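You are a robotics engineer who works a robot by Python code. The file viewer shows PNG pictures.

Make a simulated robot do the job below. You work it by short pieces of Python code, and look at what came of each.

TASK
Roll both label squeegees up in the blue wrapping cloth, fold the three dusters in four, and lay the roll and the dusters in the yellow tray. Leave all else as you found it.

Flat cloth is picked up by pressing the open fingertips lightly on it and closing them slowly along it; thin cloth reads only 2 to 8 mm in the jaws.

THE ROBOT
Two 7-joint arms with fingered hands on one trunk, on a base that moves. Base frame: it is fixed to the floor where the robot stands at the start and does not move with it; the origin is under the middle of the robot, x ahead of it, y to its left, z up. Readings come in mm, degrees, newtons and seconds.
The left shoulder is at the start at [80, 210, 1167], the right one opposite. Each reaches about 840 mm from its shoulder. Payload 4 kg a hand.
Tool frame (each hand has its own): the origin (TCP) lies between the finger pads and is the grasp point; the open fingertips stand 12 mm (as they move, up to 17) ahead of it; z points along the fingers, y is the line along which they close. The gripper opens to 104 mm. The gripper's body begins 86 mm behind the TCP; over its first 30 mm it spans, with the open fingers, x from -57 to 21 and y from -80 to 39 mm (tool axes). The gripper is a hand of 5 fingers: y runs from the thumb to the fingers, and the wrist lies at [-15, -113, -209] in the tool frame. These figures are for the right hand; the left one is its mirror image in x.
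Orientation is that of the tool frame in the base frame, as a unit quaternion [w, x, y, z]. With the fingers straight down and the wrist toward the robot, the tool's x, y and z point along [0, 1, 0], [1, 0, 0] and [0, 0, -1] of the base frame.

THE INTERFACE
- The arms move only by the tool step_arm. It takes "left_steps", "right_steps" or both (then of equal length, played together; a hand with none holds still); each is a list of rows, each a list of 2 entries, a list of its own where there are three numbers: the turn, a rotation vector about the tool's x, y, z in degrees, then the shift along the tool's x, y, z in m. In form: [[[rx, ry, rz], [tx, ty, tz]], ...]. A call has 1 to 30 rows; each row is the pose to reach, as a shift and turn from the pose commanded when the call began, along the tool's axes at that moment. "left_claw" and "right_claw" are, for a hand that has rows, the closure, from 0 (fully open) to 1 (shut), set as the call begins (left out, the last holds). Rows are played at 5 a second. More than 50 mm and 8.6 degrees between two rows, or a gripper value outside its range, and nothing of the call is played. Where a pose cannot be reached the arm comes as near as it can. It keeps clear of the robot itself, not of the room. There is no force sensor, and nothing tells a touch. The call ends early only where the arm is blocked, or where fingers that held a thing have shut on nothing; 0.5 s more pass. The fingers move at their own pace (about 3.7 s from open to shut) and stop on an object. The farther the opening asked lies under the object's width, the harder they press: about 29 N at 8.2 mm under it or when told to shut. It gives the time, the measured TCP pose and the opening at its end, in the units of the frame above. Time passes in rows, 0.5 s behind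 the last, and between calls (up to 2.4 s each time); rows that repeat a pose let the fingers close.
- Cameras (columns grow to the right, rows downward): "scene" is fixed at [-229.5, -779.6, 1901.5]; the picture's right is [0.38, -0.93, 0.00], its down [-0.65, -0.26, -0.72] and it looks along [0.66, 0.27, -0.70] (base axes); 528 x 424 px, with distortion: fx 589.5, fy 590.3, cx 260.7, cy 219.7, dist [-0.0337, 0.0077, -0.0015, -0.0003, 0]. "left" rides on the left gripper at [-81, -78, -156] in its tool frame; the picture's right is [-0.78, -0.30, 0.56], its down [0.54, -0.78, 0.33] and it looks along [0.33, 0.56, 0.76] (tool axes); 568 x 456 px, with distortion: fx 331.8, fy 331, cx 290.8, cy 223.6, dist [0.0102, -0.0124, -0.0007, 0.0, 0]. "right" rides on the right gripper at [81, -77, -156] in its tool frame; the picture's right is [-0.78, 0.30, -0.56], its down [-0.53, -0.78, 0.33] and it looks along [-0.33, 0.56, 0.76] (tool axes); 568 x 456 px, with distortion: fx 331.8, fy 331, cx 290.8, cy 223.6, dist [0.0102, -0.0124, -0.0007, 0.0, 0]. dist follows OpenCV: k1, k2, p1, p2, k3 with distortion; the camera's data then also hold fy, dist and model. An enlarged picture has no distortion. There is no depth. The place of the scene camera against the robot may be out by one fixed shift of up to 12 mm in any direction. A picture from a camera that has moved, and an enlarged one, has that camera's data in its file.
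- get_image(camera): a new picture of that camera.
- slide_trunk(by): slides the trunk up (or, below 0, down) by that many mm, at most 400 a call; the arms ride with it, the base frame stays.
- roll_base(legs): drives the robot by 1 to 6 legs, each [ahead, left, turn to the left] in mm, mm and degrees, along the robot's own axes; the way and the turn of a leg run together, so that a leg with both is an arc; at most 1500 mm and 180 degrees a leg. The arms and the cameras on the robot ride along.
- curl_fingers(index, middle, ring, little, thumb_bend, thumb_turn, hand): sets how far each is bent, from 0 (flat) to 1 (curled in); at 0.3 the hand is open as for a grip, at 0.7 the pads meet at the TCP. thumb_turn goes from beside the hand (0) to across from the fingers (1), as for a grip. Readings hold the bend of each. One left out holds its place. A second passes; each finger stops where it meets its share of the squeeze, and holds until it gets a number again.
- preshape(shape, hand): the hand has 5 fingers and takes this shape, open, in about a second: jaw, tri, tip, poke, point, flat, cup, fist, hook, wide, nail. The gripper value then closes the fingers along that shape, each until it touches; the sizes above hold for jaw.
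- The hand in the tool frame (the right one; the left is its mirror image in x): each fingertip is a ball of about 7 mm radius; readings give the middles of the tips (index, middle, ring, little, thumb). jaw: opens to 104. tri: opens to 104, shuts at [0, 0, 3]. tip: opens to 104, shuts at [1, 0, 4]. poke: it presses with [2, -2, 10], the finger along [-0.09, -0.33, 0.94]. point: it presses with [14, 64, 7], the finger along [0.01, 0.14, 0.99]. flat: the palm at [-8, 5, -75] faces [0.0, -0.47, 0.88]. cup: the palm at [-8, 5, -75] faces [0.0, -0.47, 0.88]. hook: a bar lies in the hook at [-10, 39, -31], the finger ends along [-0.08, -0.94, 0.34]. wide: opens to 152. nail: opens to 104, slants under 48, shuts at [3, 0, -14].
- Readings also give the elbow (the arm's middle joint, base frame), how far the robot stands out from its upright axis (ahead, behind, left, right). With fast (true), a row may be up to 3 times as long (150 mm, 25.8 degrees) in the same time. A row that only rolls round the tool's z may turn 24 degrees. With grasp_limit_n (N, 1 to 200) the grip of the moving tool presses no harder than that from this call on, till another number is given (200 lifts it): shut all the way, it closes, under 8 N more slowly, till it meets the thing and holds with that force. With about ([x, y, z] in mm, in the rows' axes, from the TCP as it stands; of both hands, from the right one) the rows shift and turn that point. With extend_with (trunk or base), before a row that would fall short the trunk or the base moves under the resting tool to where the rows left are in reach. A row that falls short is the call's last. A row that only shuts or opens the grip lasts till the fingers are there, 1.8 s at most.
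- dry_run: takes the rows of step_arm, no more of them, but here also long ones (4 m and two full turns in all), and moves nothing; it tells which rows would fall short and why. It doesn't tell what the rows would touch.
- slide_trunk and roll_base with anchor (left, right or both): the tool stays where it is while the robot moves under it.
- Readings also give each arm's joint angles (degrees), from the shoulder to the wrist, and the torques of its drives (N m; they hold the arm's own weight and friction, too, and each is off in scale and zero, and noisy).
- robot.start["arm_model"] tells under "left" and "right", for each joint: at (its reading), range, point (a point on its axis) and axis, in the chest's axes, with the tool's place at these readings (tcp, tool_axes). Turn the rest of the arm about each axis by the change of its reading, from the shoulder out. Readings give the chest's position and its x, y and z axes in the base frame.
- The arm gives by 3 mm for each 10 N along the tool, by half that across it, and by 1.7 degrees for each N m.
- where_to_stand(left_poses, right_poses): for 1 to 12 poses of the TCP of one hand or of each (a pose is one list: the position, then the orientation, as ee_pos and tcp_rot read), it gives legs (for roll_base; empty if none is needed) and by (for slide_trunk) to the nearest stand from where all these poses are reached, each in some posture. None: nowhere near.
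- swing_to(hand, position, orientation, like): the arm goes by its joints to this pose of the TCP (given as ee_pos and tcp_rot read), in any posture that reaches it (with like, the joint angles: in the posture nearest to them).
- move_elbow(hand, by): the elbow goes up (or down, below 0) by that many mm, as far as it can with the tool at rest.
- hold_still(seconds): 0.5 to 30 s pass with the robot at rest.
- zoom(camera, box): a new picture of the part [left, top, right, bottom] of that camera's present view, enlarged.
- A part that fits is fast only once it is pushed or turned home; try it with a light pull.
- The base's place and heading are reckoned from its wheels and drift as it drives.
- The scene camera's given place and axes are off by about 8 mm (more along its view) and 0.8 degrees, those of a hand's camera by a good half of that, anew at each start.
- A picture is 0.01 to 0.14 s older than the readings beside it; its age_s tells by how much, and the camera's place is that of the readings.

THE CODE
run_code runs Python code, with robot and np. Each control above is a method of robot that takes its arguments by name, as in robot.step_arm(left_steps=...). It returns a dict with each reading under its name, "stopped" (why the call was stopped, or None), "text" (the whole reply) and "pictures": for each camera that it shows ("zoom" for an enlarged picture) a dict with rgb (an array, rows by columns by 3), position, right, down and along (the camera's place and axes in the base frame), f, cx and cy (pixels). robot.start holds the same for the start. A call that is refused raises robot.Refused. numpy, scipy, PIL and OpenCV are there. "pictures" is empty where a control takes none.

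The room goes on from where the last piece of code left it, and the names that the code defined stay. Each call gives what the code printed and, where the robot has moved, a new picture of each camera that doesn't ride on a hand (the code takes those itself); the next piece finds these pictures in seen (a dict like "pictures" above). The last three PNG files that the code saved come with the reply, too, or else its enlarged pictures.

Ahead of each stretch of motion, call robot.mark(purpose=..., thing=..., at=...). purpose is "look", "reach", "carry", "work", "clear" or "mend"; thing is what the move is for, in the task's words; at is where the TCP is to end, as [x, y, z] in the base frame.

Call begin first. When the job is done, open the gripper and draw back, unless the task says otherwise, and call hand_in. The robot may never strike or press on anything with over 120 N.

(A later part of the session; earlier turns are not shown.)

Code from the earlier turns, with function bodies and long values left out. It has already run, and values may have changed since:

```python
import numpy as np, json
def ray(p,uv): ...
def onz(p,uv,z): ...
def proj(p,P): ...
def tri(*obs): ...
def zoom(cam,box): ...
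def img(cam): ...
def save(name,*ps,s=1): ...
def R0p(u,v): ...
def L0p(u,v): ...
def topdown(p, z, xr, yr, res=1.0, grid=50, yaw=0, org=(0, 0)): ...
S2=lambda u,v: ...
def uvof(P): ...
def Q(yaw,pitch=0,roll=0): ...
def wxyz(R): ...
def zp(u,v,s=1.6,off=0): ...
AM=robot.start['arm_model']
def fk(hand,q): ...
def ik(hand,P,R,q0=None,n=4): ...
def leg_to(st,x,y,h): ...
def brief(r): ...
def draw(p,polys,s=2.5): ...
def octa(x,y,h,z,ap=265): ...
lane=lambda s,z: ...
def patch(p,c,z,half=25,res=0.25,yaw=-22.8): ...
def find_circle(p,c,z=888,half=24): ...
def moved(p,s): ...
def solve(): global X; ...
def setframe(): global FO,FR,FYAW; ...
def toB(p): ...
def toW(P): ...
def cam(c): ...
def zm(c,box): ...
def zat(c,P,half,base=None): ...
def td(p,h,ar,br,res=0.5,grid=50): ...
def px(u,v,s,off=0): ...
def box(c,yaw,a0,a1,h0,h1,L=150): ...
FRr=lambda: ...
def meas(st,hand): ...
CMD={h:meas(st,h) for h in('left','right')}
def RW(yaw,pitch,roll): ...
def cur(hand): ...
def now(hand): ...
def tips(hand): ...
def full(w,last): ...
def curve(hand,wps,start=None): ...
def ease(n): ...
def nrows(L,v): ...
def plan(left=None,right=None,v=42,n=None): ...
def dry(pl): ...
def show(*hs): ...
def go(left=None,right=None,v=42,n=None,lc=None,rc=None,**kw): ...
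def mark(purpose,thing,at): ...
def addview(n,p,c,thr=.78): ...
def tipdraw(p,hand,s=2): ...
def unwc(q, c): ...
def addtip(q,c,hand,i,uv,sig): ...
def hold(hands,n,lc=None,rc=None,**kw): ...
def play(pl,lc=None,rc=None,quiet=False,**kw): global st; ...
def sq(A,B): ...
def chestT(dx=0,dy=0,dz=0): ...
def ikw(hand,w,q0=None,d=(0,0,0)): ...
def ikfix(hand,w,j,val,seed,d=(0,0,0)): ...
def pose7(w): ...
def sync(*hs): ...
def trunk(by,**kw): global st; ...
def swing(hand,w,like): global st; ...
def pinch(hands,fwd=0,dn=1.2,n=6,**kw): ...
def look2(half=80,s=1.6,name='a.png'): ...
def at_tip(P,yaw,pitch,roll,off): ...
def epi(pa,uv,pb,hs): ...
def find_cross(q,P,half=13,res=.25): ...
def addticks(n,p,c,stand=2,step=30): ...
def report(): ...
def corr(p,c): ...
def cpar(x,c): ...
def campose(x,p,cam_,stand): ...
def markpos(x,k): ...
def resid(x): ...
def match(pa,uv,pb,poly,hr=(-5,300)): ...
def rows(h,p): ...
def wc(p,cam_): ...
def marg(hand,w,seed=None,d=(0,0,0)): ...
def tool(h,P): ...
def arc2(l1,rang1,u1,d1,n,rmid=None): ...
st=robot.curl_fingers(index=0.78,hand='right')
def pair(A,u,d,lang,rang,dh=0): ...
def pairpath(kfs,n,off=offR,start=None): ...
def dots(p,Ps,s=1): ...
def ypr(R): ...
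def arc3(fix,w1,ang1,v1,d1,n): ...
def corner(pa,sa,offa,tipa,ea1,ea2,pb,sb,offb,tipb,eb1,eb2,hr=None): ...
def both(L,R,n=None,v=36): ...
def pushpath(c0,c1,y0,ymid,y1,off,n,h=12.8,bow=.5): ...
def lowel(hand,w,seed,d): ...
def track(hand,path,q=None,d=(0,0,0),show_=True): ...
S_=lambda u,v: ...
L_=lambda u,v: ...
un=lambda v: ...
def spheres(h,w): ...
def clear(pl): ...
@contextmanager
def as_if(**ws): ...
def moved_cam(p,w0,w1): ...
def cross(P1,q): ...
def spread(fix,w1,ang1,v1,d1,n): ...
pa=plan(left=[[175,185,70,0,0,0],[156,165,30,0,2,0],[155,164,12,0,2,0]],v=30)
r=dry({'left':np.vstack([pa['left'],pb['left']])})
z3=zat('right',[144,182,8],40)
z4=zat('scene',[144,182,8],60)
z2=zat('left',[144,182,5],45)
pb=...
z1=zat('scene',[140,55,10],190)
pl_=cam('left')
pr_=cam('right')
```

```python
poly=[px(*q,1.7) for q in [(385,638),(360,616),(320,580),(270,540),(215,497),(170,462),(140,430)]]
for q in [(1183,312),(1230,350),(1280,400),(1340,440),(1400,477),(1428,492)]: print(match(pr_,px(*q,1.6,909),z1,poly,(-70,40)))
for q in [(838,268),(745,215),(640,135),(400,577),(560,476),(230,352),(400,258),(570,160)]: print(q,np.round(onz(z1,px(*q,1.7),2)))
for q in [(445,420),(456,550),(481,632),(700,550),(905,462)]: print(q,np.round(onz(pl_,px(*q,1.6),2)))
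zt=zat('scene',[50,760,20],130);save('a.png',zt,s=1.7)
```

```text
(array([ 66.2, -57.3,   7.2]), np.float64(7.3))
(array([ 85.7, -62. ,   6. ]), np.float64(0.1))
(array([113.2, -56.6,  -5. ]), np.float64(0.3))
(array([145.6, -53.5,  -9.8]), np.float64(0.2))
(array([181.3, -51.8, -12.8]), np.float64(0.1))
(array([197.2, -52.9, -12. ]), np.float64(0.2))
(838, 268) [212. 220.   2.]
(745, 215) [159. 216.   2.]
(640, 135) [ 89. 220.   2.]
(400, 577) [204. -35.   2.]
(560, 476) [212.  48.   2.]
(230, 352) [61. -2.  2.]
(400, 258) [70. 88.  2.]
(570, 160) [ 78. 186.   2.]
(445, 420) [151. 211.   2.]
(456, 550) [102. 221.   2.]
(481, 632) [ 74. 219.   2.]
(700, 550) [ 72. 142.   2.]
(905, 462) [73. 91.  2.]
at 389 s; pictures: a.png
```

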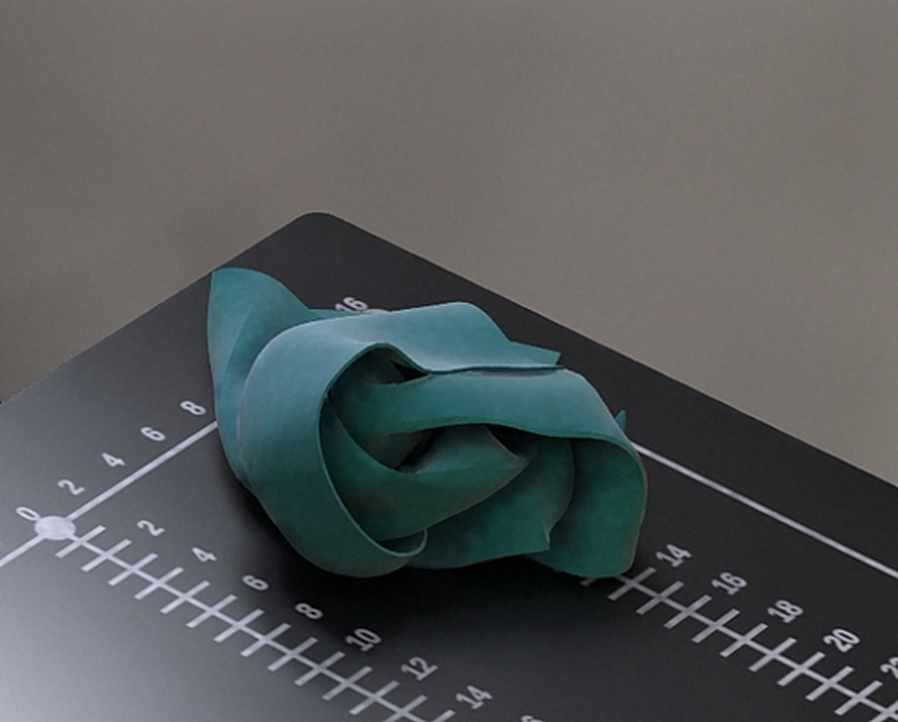

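```python
for q in [(909,152),(1050,232),(1170,300)]: print(np.round(onz(pr_,px(*q,1.6,909),-2),1))
for q in [(10,256),(150,381),(420,607),(540,708)]: print(np.round(onz(z1,px(*q,1.7),-2),1))
Lp=plan(left=[[132,200,45,0,0,4],[120,280,130,0,0,2],[90,470,175,0,0,0],[60,640,170,0,0,0]],v=44)['left']
Rp=plan(right=[[139,-56,2,87,40,0],[137,-27,0,88,42,0]],n=7)['right']
n=len(Lp);pl={'left':Lp,'right':np.vstack([[cur('right')]*2,Rp,[Rp[-1]]*(n-9)])}
r=dry(pl);print(n,'short' in r['text']);track('left',Lp[::2]);
```

```text
[-25.2 -38.6  -2. ]
[ 17.6 -37.3  -2. ]
[ 61.5 -36.2  -2. ]
[-56.7 -31.   -2. ]
[ 46.2 -35.4  -2. ]
[219.  -37.9  -2. ]
[289.1 -39.   -2. ]
every row is in reach
left fingertips at the last pose, as now bent (base frame): [[1193.0, -503.0, 1048.0], [1209.0, -510.0, 1048.0], [1224.0, -515.0, 1052.0], [1237.0, -522.0, 1064.0], [1214.0, -463.0, 1049.0]]
right fingertips at the last pose, as now bent (base frame): [[586.0, -331.0, 905.0], [580.0, -346.0, 905.0], [571.0, -361.0, 909.0], [559.0, -372.0, 919.0], [531.0, -313.0, 854.0]]
15 False
left lowest elbow [ 65. 469. 344.] last [-328.  737.  470.] [ 102.  102. -103.  120.   82.  -37.   20.]
at 389 s; pictures: scene
```

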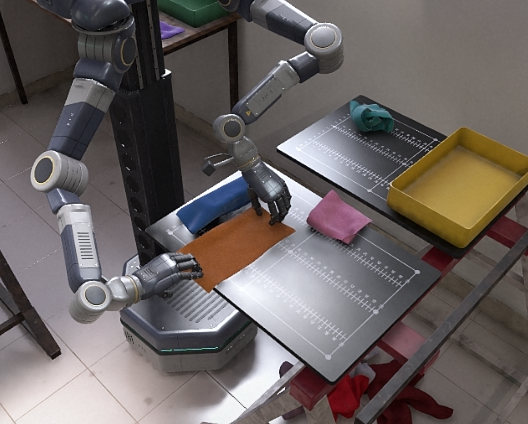

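```python
Rp=plan(right=[[139,-55,2,87,40,0],[137,-24,0,88,42,0]],n=9)['right']
pl={'left':Lp,'right':np.vstack([[cur('right')]*(n-9),Rp])}
mark('reach','orange duster',Rp[-1]);play(pl)
print(tips('right'),st['left_elbow'],toW(np.array(st['left_elbow'])))
z3=zat('right',[137,-50,-5],60);z4=zat('scene',[137,-40,0],90);pl_=cam('left');z2=zat('left',[45,760,20],120)
save('a.png',z4,z3,s=1.6);save('b.png',pl_,z2,s=1.6)
```

```text
!! None [] off
t=393.6 left now [ 45.4 638.4 170.1   1.7   0.1  -0.3] err [-14.6  -1.6   0.1] open 31.5
t=393.6 right now [135.7 -24.8   0.1  88.1  41.8   0.1] err [-1.3 -0.8  0.1] open 61.6
Traceback (most recent call last):
  File "code219", line 3, in <module>
    mark('reach','orange duster',Rp[-1]);play(pl)
                                         ~~~~^^^^
  File "code20", line 19, in play
    raise RuntimeError('move fell short')
RuntimeError: move fell short
at 394 s; pictures: scene
```

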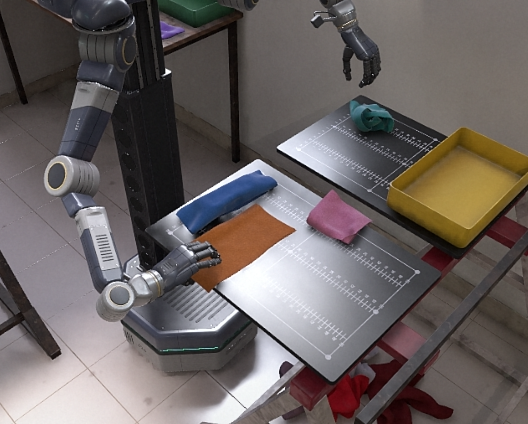

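```python
for h in pl: w=pl[h][-1];CMD[h]=(toB(w[:3]),FRr()*RW(*w[3:6]))
r=robot.get_image(camera='left');print([k for k in r.keys()][:6])
if 'left_ee_pos' in r: st=r;show('left','right');print(st['left_joint angles'],toW(np.array(st['left_elbow'])),st['left_joint torques'])
print(tips('right'))
z3=zat('right',[137,-50,-5],60);z4=zat('scene',[137,-40,0],90);pl_=cam('left');z2=zat('left',[45,760,20],120)
save('a.png',z4,z3,s=1.6);save('b.png',pl_,z2,s=1.6)
```

```text
['stopped', 'text', 'taken', 'pictures']
[[130.3   6.5  22.2]
 [147.6   5.5  21.8]
 [165.1   2.9  26.3]
 [179.4  -4.5  36.6]
 [134.7 -51.3 -28.2]]
at 394 s; pictures: a.png, b.png
```

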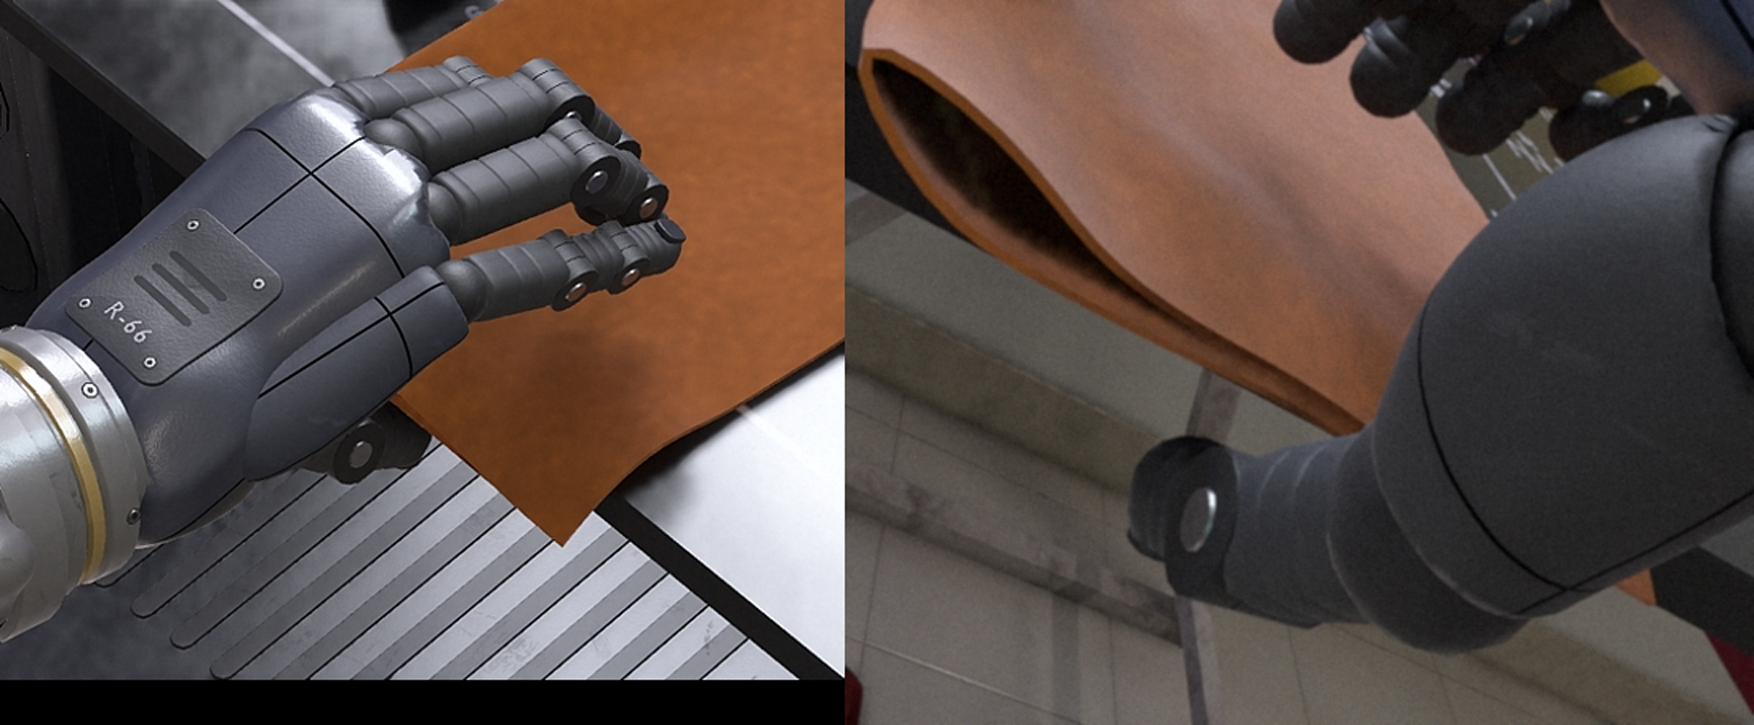

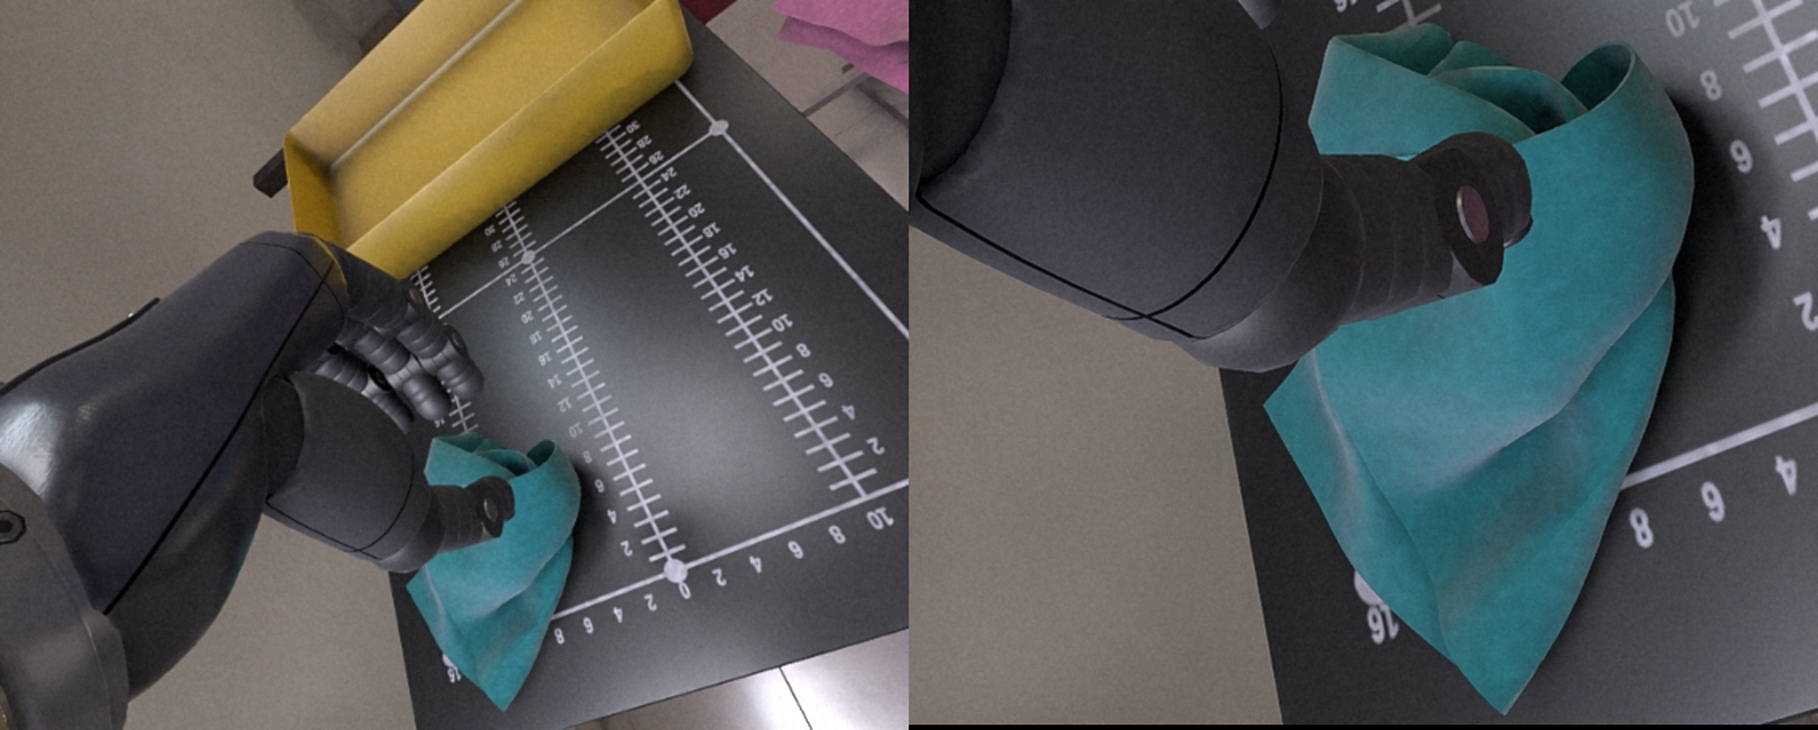

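```python
print(pl_['position'])
c=cur('right');e=np.array([137,-43,9.5,88,42,0])
pl={'right':np.array([c+(e-c)*min(1,(i+1.5)/11) for i in range(11)])}
mark('reach','orange duster',e);play(pl,rc=1,grasp_limit_n=10)
show('left');print(tips('right'))
z3=zat('right',[137,-45,5],60);z4=zat('scene',[137,-30,0],110)
save('a.png',z4,z3,s=1.6)
```

```text
[-32.7 558.4 326.8]
t=396.3 right now [136.6 -43.2  10.3  88.2  41.8   0. ] err [-0.4 -0.2  0.8] open 0.0
t=396.3 left now [ 45.6 638.2 170.1   1.7  -0.1  -0.2] err [-14.4  -1.8   0.1] open 31.5
[[129.4 -36.2  10.7]
 [149.  -38.3   8.3]
 [164.5 -42.6   9.7]
 [178.5 -47.6  23.8]
 [136.1 -48.8  -0.9]]
at 397 s; pictures: scene, a.png
```

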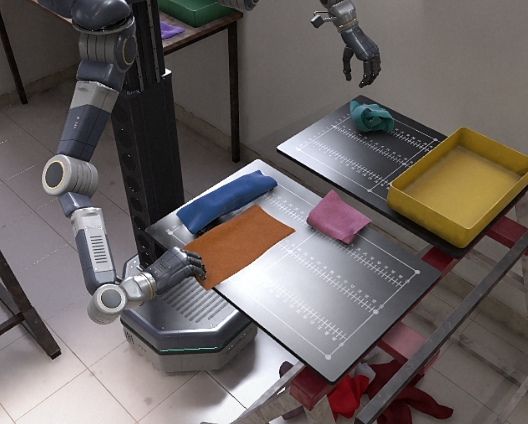

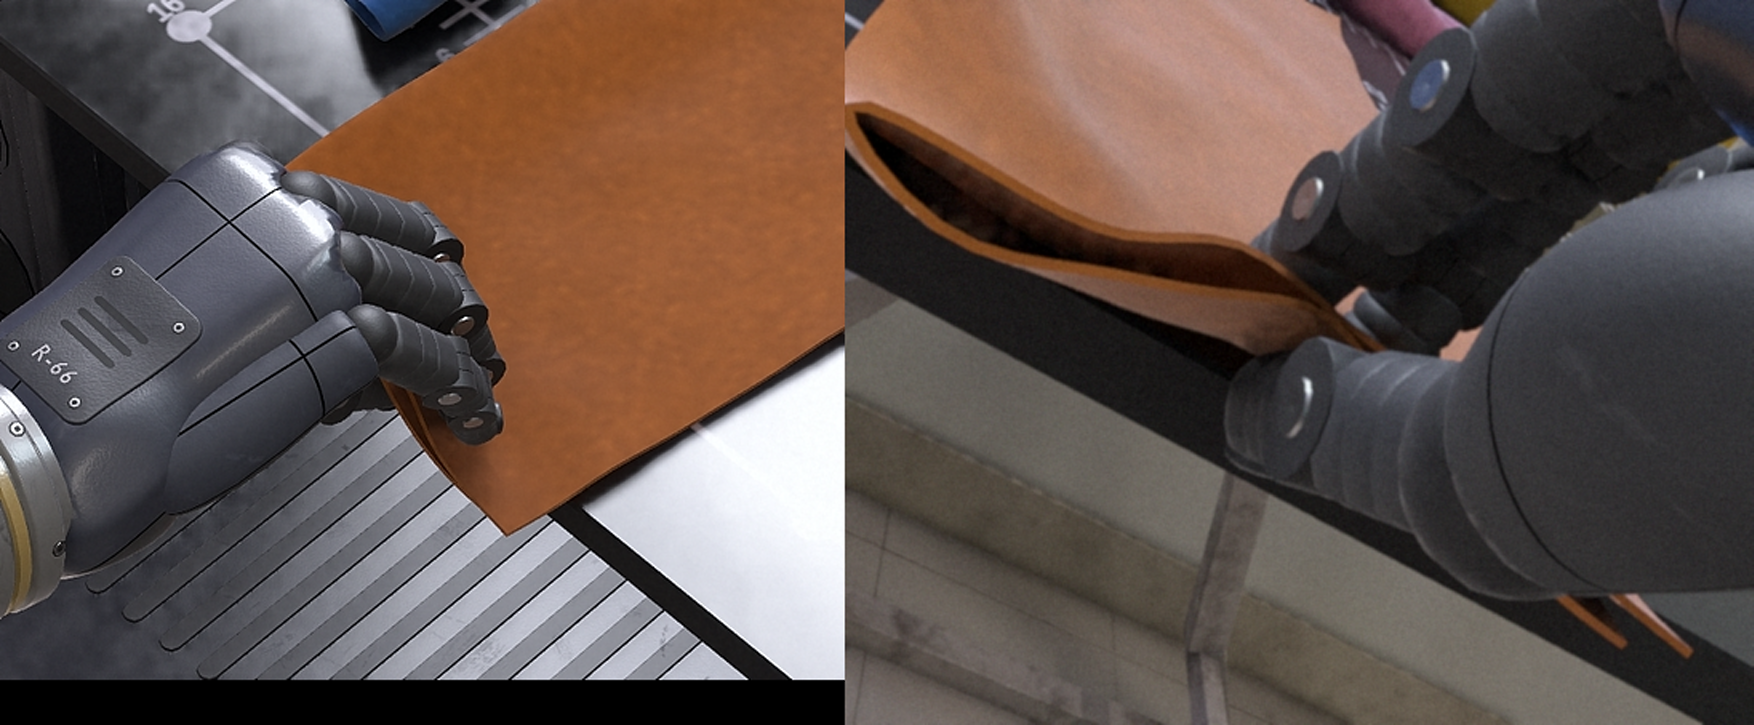

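```python
print(st['text']);print(toW(np.array(st['left_elbow'])),AM['left']['range'])
ps=cam('scene');save('a.png',zm('scene',[180,0,420,193]),s=1.7)
```

```text
time_s: 396.3
left_ee_pos: [1207.8, -484.8, 1052.7]
left_tcp_rot: [-0.001, 0.985, -0.173, -0.002]
left_opening: 31.5
left_shape: jaw
left_bend: [0.59, 0.58, 0.58, 0.58, 0.58, 1.0]
left_fingertips: [[-5.3, 22.4, 3.8], [10.2, 22.7, 4.9], [27.2, 22.7, 0.8], [42.3, 25.0, -12.3], [0.0, -23.8, 3.2]]
left_joint angles: [106.0, 101.4, -101.9, 123.2, 80.3, -38.3, 21.6]
left_joint torques: [-0.45, 9.27, 3.45, -0.93, -0.18, 0.86, 0.3]
left_elbow: [1438.0, -153.0, 1347.0]
right_ee_pos: [540.8, -318.2, 892.9]
right_tcp_rot: [0.298, 0.781, 0.513, 0.196]
right_opening: 0.0
right_shape: jaw
right_bend: [0.69, 0.7, 0.71, 0.71, 0.7, 1.0]
right_fingertips: [[7.4, 5.3, 4.2], [-12.2, 2.6, 5.0], [-27.9, 0.7, 1.4], [-42.0, 6.7, -12.2], [0.3, -11.6, 4.6]]
right_joint angles: [64.9, 48.1, -68.7, 35.5, 118.5, -106.8, -118.2]
right_joint torques: [0.19, 15.03, 3.26, 2.77, 0.88, -0.67, -0.05]
right_elbow: [526.0, -39.0, 1078.0]
right joints allow a turn about the tool's z of: [280.0, -50.0]
trunk travel left (down, up): [-658.0, 182.0]
robot x, y, heading: [972.2, -18.8, -108.4]
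stands out: [480.0, 270.0, 550.0, 580.0]
chest position: [969.5, -22.4, 1283.2]
chest axes: [[-0.3117, -0.9502, -0.0015], [0.9502, -0.3117, 0.0], [-0.0004, -0.0014, 1.0]]
[-347.7  729.9  464.4] [[-107.0, 107.0], [-66.0, 124.0], [-147.0, 147.0], [2.0, 147.0], [-164.0, 164.0], [-115.0, 115.0], [-172.0, 172.0]]
at 397 s; pictures: a.png
```

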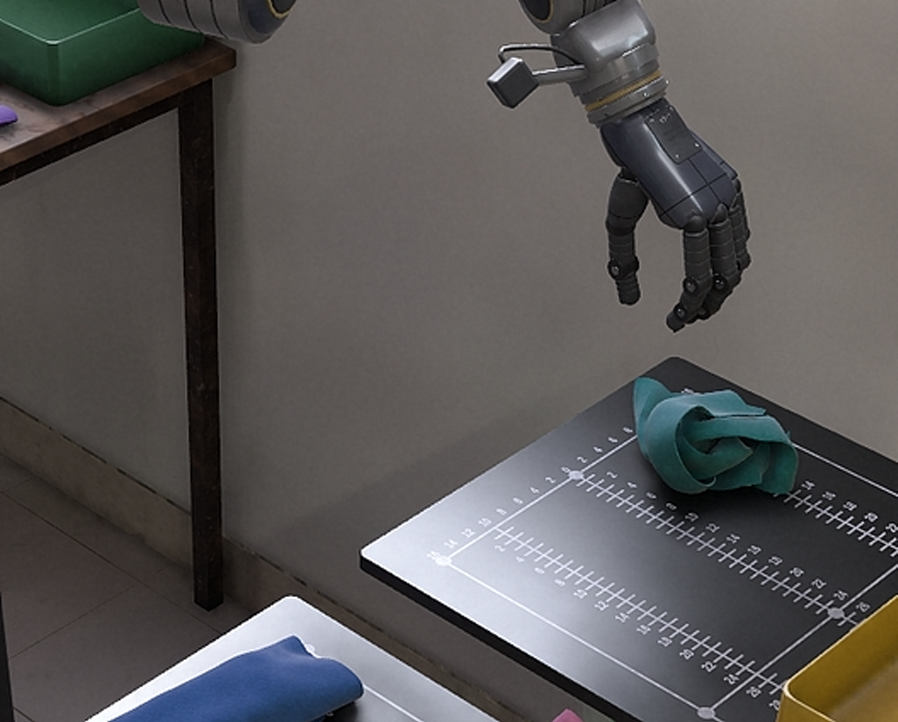

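```python
BH=[(-31,50),(1,89),(52,113),(110,106),(157,76),(185,44),(198,24)]
pit=[36,24,8,-8,-22,-31,-35]
Wp=[[137+8*(i+1)/7,b,h,88+3*(i+1)/7,pit[i],0] for i,(b,h) in enumerate(BH)]
pl=plan(right=Wp,v=30)
r=dry(pl);print(len(pl['right']),'short' in r['text']);track('right',pl['right'][::2]);
if 'short' not in r['text']:
    mark('work','orange duster',pl['right'][-1]);play(pl)
    z1=zat('scene',[140,150,10],130);pr_=cam('right')
    save('a.png',z1,s=1.7);save('b.png',pr_,zat('right',[110,205,10],70),s=1.6)
```

```text
every row is in reach
right fingertips at the last pose, as now bent (base frame): [[765.0, -410.0, 900.0], [757.0, -424.0, 899.0], [752.0, -440.0, 906.0], [754.0, -456.0, 915.0], [751.0, -410.0, 909.0]]
18 False
right lowest elbow [-120. -159.  197.] last [ 29. -53. 240.] [ 22.  58. -81.  82.  59. -90. -30.]
t=401.3 right now [144.4 198.4  24.1  90.8 -35.3   0.1] err [-0.6  0.4  0.1] open 0.0
at 401 s; pictures: scene, a.png, b.png
```

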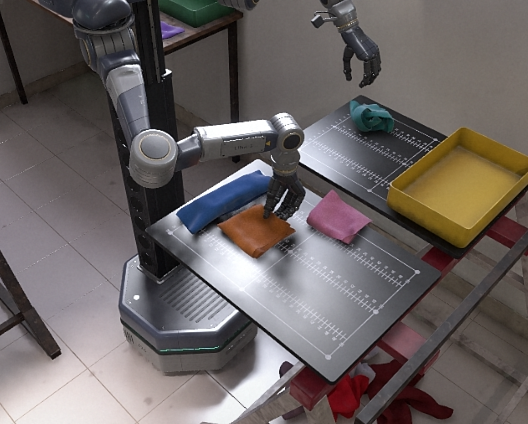

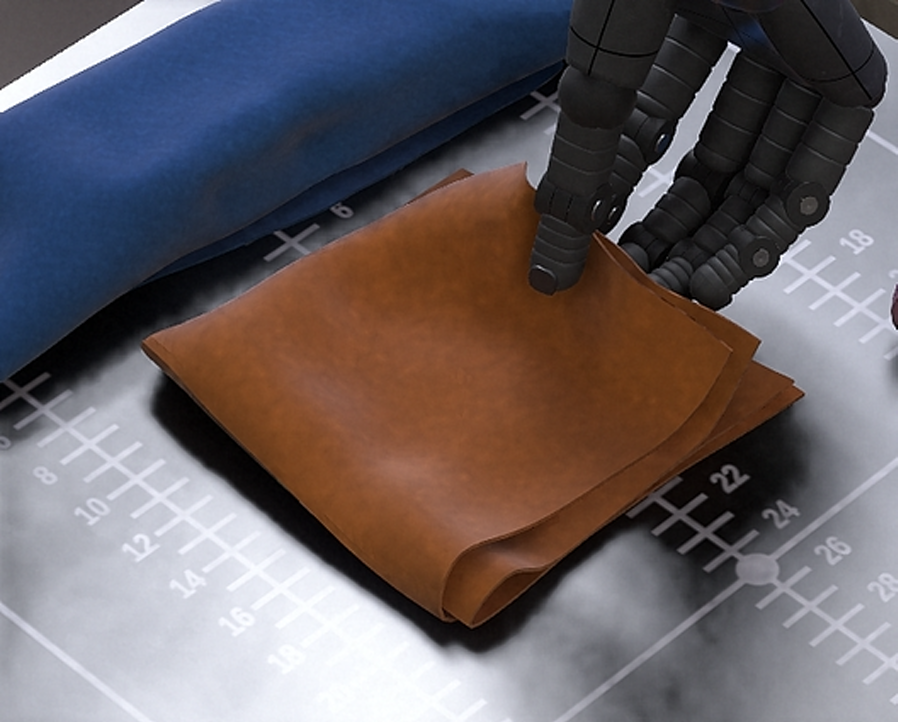

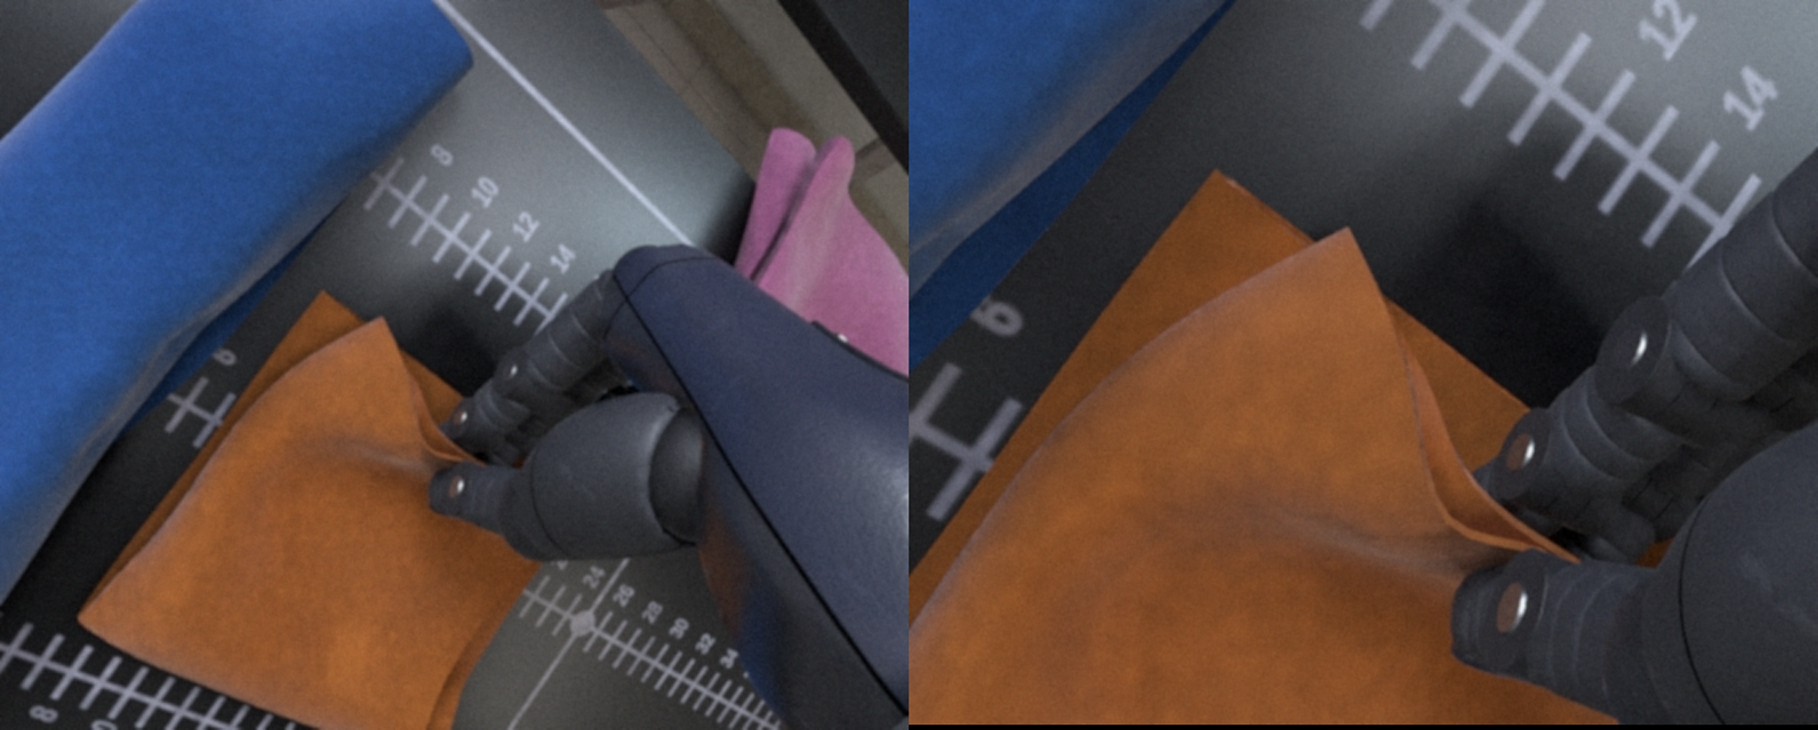

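```python
z3=zat('right',[110,205,10],70)
print('top near',tri((z1,px(526,162,1.7)),(z3,px(1349,228,1.6,909))))
print('low near',tri((z1,px(467,169,1.7)),(z3,px(1217,171,1.6,909))))
print('spine near',tri((z1,px(143,345,1.7)),(pr_,px(79,618,1.6))))
for q,h in [((803,393),0),((793,380),2),((760,342),22),((730,348),28),((472,628),3),((445,615),8)]: print(q,np.round(onz(z1,px(*q,1.7),h)))
print(tips('right'))
```

```text
top near (array([ 96. , 222.1,  15.2]), [1.5, 1.5])
low near (array([ 76.4, 217.4,   2.9]), [1.1, 1.1])
spine near (array([71.9, 89.7, 13.6]), [0.1, 0.1])
(803, 393) [212. 221.  -0.]
(793, 380) [208. 221.   2.]
(760, 342) [204. 211.  22.]
(730, 348) [203. 198.  28.]
(472, 628) [211.  85.   3.]
(445, 615) [205.  80.   8.]
[[137.7 198.5  19.8]
 [156.  199.1  18.5]
 [171.6 198.7  23.4]
 [185.6 207.3  32.8]
 [144.6 185.5  26.6]]
at 401 s; pictures: 1071_zoom.png
```

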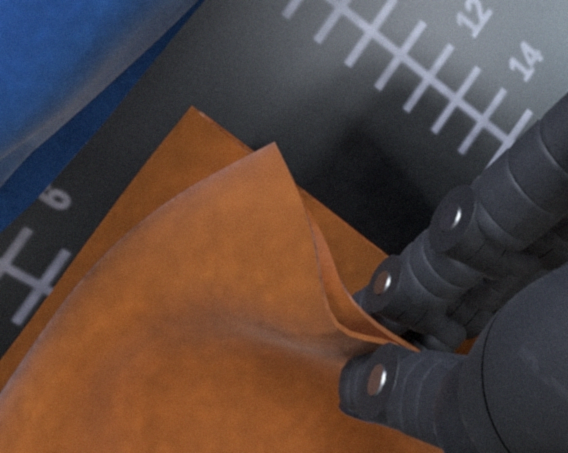

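```python
for q,h in [((471,58),15),((430,115),10),((370,175),5),((330,225),3),((240,330),3)]: print('roll',np.round(onz(pr_,px(*q,1.6),h)))
for q,h in [((773,130),0),((755,200),0),((738,268),0),((845,140),20),((790,225),20)]: print('pink',np.round(onz(pr_,px(*q,1.6),h)))
for q in [(610,5),(690,95),(750,175)]: print('edge',np.round(onz(pr_,px(*q,1.6),-2)))
z1=zat('scene',[150,300,10],150);save('a.png',z1,s=1.7)
for w in ([140,150,11,90,0,0],[128,240,11,90,0,0],[128,318,11,90,0,0],[128,318,11,70,0,0]): print(marg('right',np.array(w,float)))
```

```text
roll [ 71. 304.  15.]
roll [ 71. 284.  10.]
roll [ 66. 257.   5.]
roll [ 65. 236.   3.]
roll [ 61. 191.   3.]
pink [186. 377.  -0.]
pink [198. 351.  -0.]
pink [210. 325.   0.]
pink [202. 381.  20.]
pink [204. 341.  20.]
edge [100. 363.  -2.]
edge [147. 362.  -2.]
edge [190. 358.  -2.]
(45, array([ 56.,  50., -88.,  88.,  82., -70., -61.]), array([ -82., -149.,  208.]))
(50, array([ 42.,  47., -86.,  89.,  73., -65., -47.]), array([ -46., -107.,  198.]))
(57, array([ 26.,  51., -85.,  83.,  72., -58., -37.]), array([  2., -61., 212.]))
(56, array([ 29.,  45., -86.,  91.,  51., -57.,  -9.]), array([-24., -64., 189.]))
at 401 s; pictures: a.png
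```

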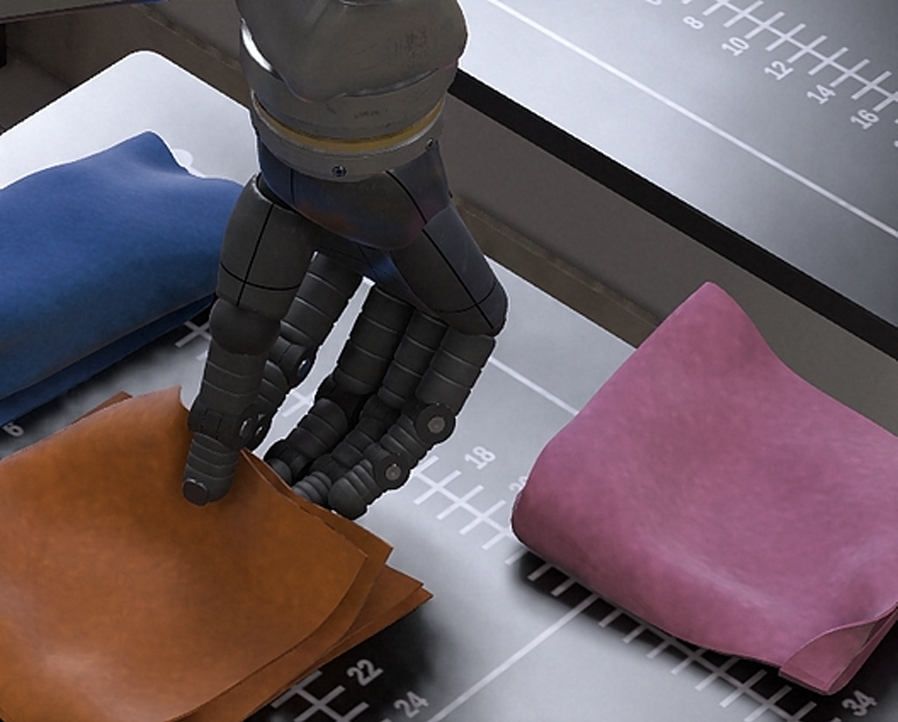

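```python
for q,h in [((513,520),12),((530,547),3),((545,448),25),((710,283),22),((830,693),5)]: print(np.round(onz(z1,px(*q,1.7),h)))
print(tri((z1,px(710,283,1.7)),(pr_,px(845,140,1.6))))
```

```text
[216. 256.  12.]
[222. 258.   3.]
[209. 278.  25.]
[193. 382.  22.]
[333. 273.   5.]
(array([197.2, 375.5,  27.2]), [1.0, 1.0])
at 401 s; pictures: none, as the robot has not moved
```

```python
p0={'right':np.array([[142,198,24,93,-35,0],[140,198,24,94,-35,0.]])}
p1={'right':np.array([[140,199,25,94,-35,0],[140,201,26,94,-35,0],[140,208,28,94,-35,0],[140,218,32,94,-35,0],[140,228,42,94,-33,0],[140,228,58,93,-27,0],
 [140,216,68,92,-20,0],[141,197,68,91,-13,0],[141,177,61,90,-7,0],[141,161,52,90,-2,0],[141,153,44,90,0,0],[141,152,40,90,1,0.]])}
r=dry({'right':np.vstack([p0['right'],p1['right']])});print('short' in r['text'])
mark('work','orange duster',p0['right'][-1]);play(p0,quiet=True)
mark('clear','orange duster',p1['right'][-1]);play(p1,rc=.4)
z1=zat('scene',[140,150,10],130);pr_=cam('right')
save('a.png',z1,s=1.7);save('b.png',pr_,s=1.6);print(tips('right'))
```

```text
every row is in reach
right fingertips at the last pose, as now bent (base frame): [[726.0, -388.0, 918.0], [719.0, -405.0, 917.0], [710.0, -420.0, 922.0], [706.0, -433.0, 934.0], [710.0, -389.0, 917.0]]
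False
t=404.8 right now [140.6 151.9  39.8  89.9   1.    0.1] err [-0.4 -0.1 -0.2] open 62.7
[[134.2 191.6  36.8]
 [151.8 190.9  36.9]
 [167.6 191.5  40.3]
 [184.2 193.9  53. ]
 [140.7 112.8  36.8]]
at 405 s; pictures: scene, a.png, b.png
```

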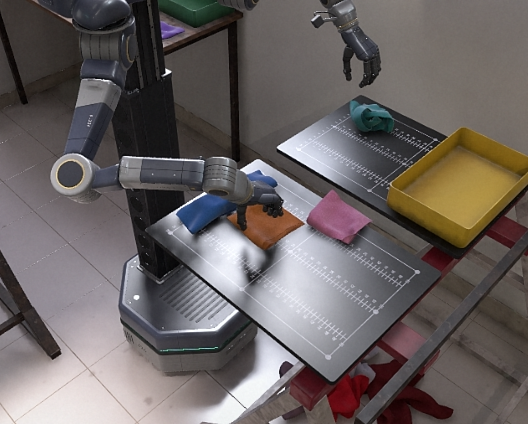

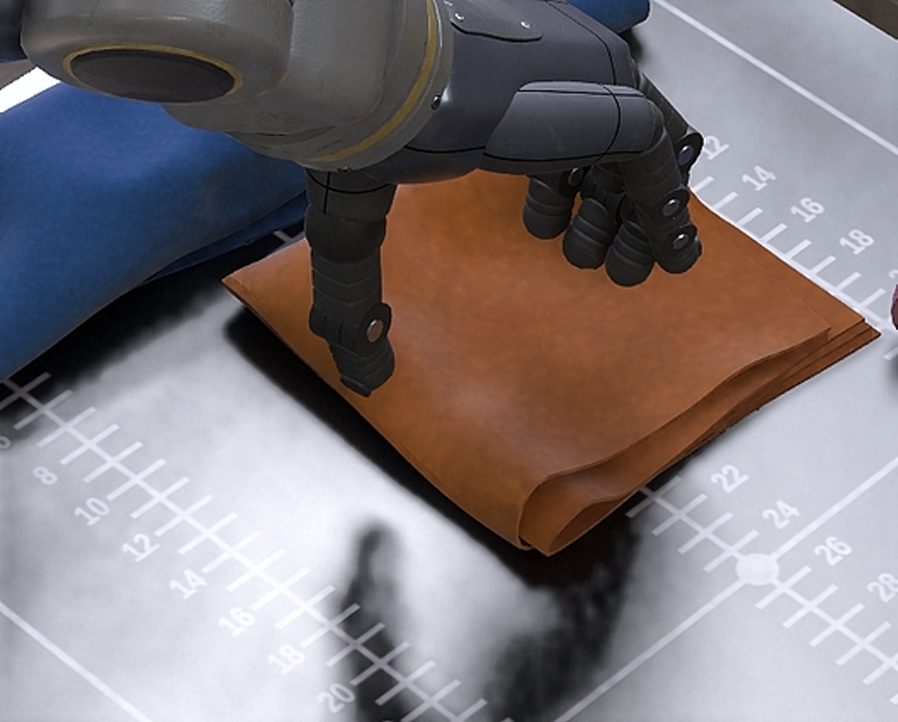

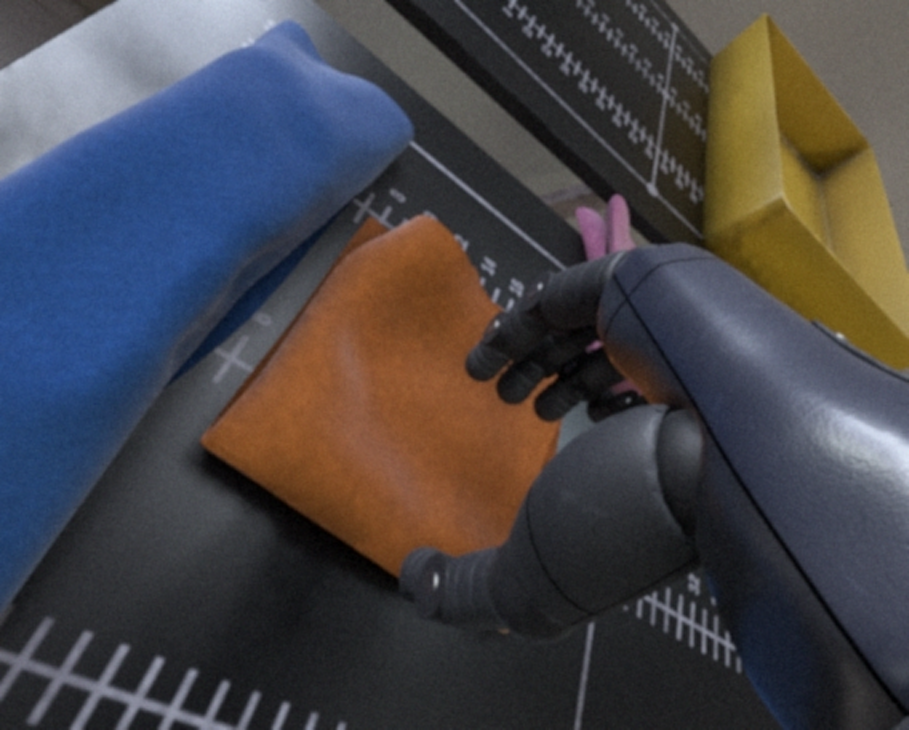

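```python
z3=zat('right',[110,230,10],60);save('a.png',z3,s=1.6)
print('spine near',tri((z1,px(222,281,1.7)),(pr_,px(202,441,1.6))))
for q,h in [((880,333),0),((865,320),3),((830,328),8),((548,555),3),((520,545),8),((690,196),8)]: print(q,np.round(onz(z1,px(*q,1.7),h)))
for q,h in [((372,218),3),((430,213),10),((430,213),20),((490,300),8),((340,262),15)]: print(q,np.round(onz(pr_,px(*q,1.6),h)))
```

```text
spine near (array([ 67.1, 124.8,  11.8]), [0.7, 0.7])
(880, 333) [212. 256.   0.]
(865, 320) [207. 254.   3.]
(830, 328) [205. 241.   8.]
(548, 555) [206. 120.   3.]
(520, 545) [201. 114.   8.]
(690, 196) [137. 253.   8.]
(372, 218) [ 75. 251.   3.]
(430, 213) [ 96. 270.  10.]
(430, 213) [ 94. 259.  20.]
(490, 300) [143. 249.   8.]
(340, 262) [ 73. 210.  15.]
at 405 s; pictures: a.png
```

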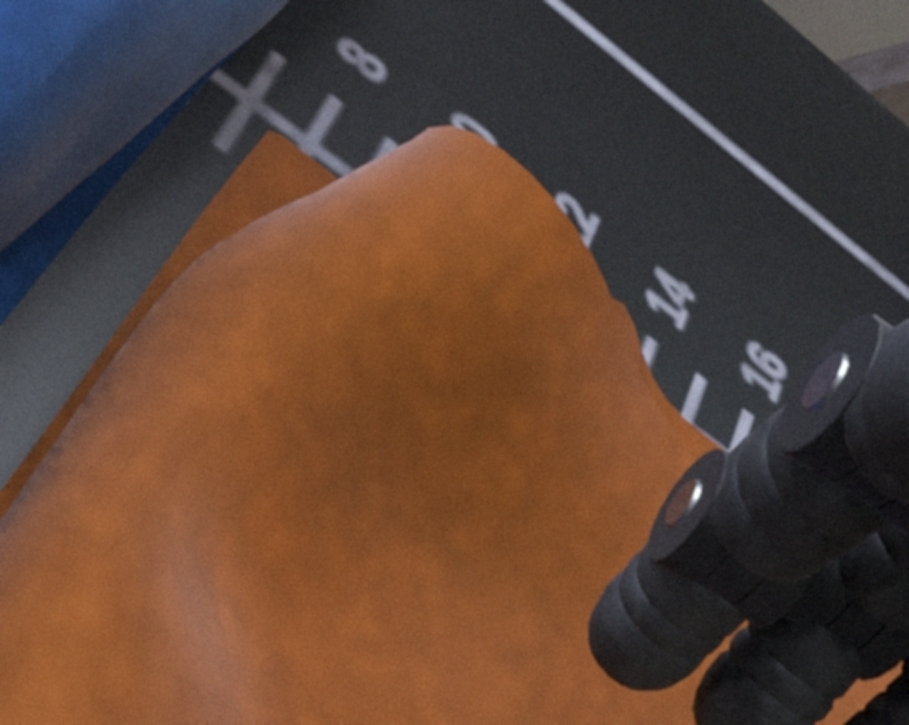

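```python
pa=np.array([[140,160,35,90,1,0],[139,172,28,90,1,0],[138,178,19,90,1,0],[138,178,12.5,90,1,0],[138,178,10.8,90,1,0.]])
t=ease(10);pb=np.c_[138-6.4*t**1.3,178+132*t,[10.8]*10,90+15*t**1.3,[1]*10,[0]*10]
r=dry({'right':np.vstack([pa,pb])});print('short' in r['text'])
mark('reach','orange duster',pa[-1]);play({'right':pa});print(st['right_joint torques'])
mark('carry','orange duster',pb[-1]);play({'right':pb});print(st['right_joint torques'])
z1=zat('scene',[150,300,10],150);pr_=cam('right')
save('a.png',z1,s=1.7);save('b.png',pr_,cam('left'),s=1.6)
```

```text
every row is in reach
right fingertips at the last pose, as now bent (base frame): [[911.0, -441.0, 889.0], [909.0, -458.0, 889.0], [907.0, -474.0, 893.0], [908.0, -490.0, 905.0], [832.0, -438.0, 889.0]]
False
t=406.2 right now [137.7 177.6  12.3  90.    0.5   0.2] err [-0.3 -0.4  1.5] open 63.0
[-0.31, 10.6, 4.45, 2.16, 0.31, 0.65, -0.1]
t=408.7 right now [131.2 309.3  12.3 104.8   0.7   0.4] err [-0.4 -0.7  1.5] open 41.9
[-0.12, 11.34, 4.49, 2.22, 0.34, 1.1, -0.17]
at 409 s; pictures: scene, a.png, b.png
```

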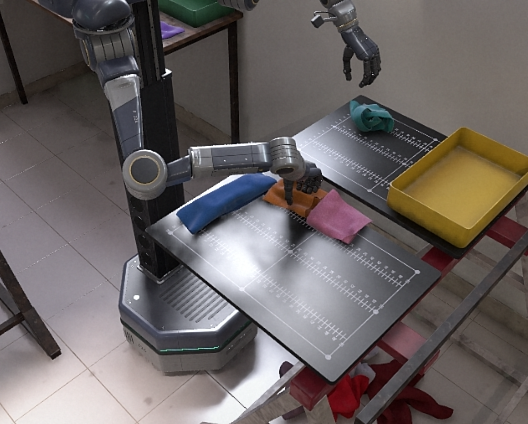

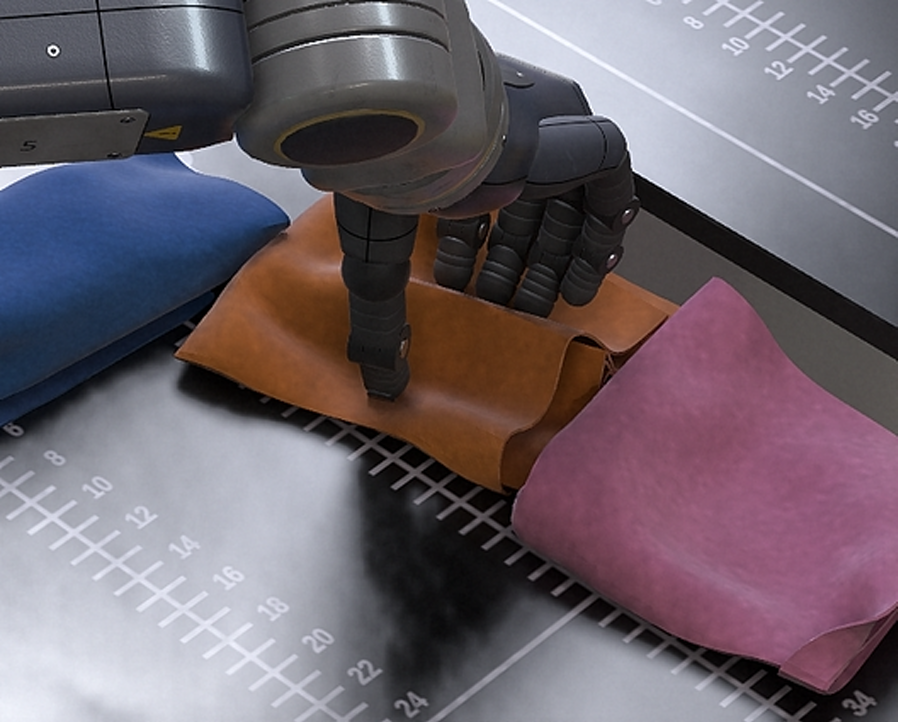

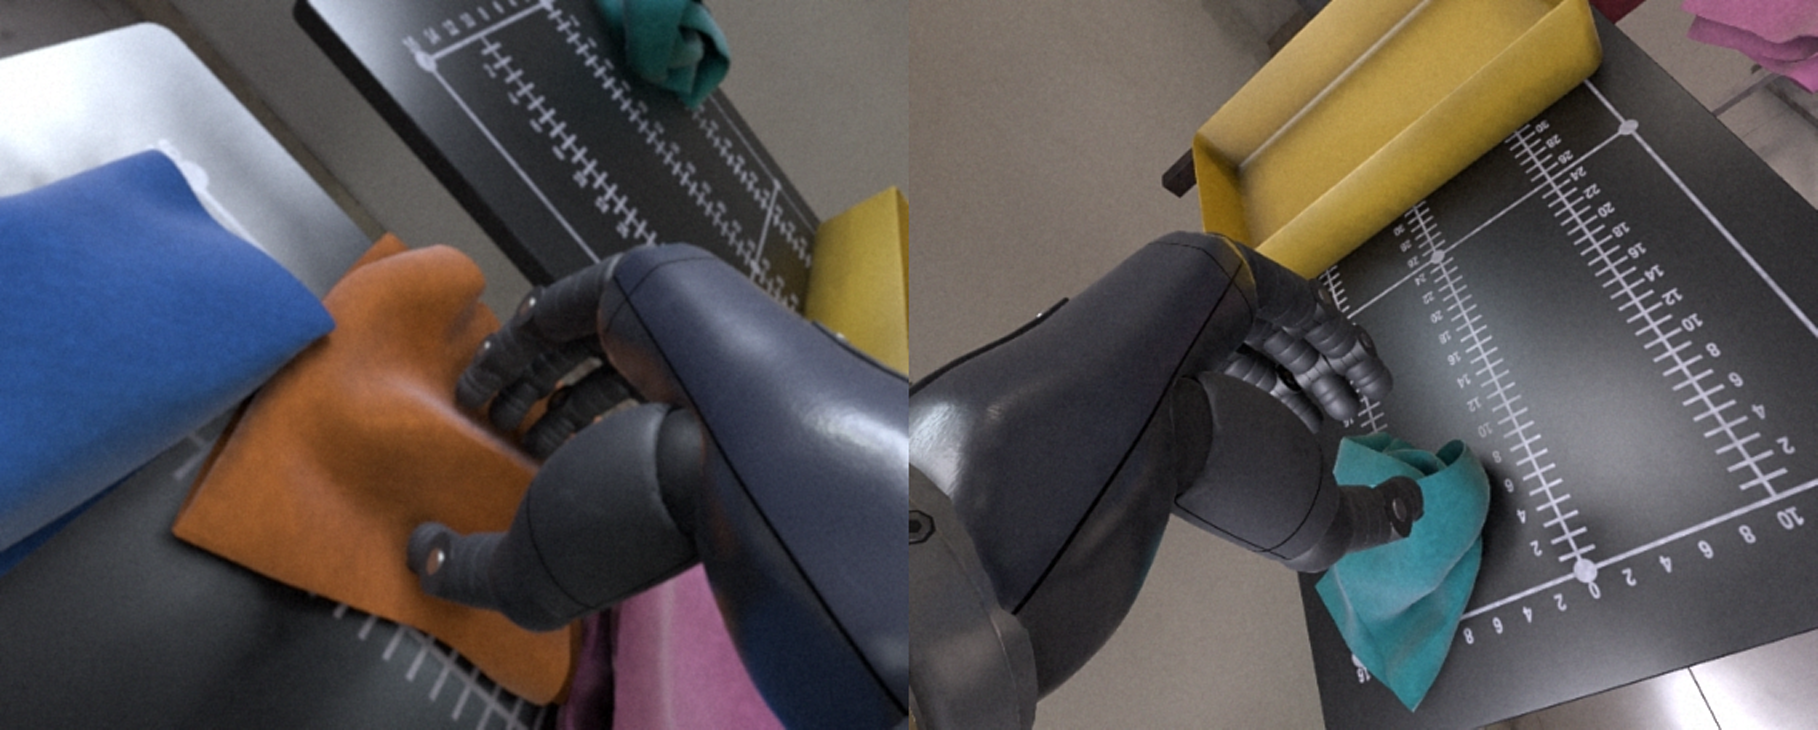

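```python
print(tips('right'))
t=ease(5);pb=np.c_[131.6-1.5*t,310+6*t,[11.6]*5,[105]*5,[1]*5,[0]*5]
mark('work','orange duster',pb[-1]);play({'right':pb},rc=.36,grasp_limit_n=25);print(tips('right'))
z1=zat('scene',[150,300,10],150);pr_=cam('right')
save('a.png',z1,s=1.7);save('b.png',pr_,s=1.6)
```

```text
[[119.1 334.3   9.4]
 [135.1 338.5   8.8]
 [150.8 337.4  12.3]
 [166.8 344.   23.9]
 [138.8 277.4   8.9]]
t=410.2 right now [129.5 316.2  11.8 104.8   0.8   0.4] err [-0.6  0.2  0.2] open 66.9
[[113.9 353.2   8.4]
 [129.5 358.1   8.6]
 [145.3 362.1  10.9]
 [159.  367.5  23.9]
 [140.8 274.3   9.6]]
at 410 s; pictures: scene, a.png, b.png
```

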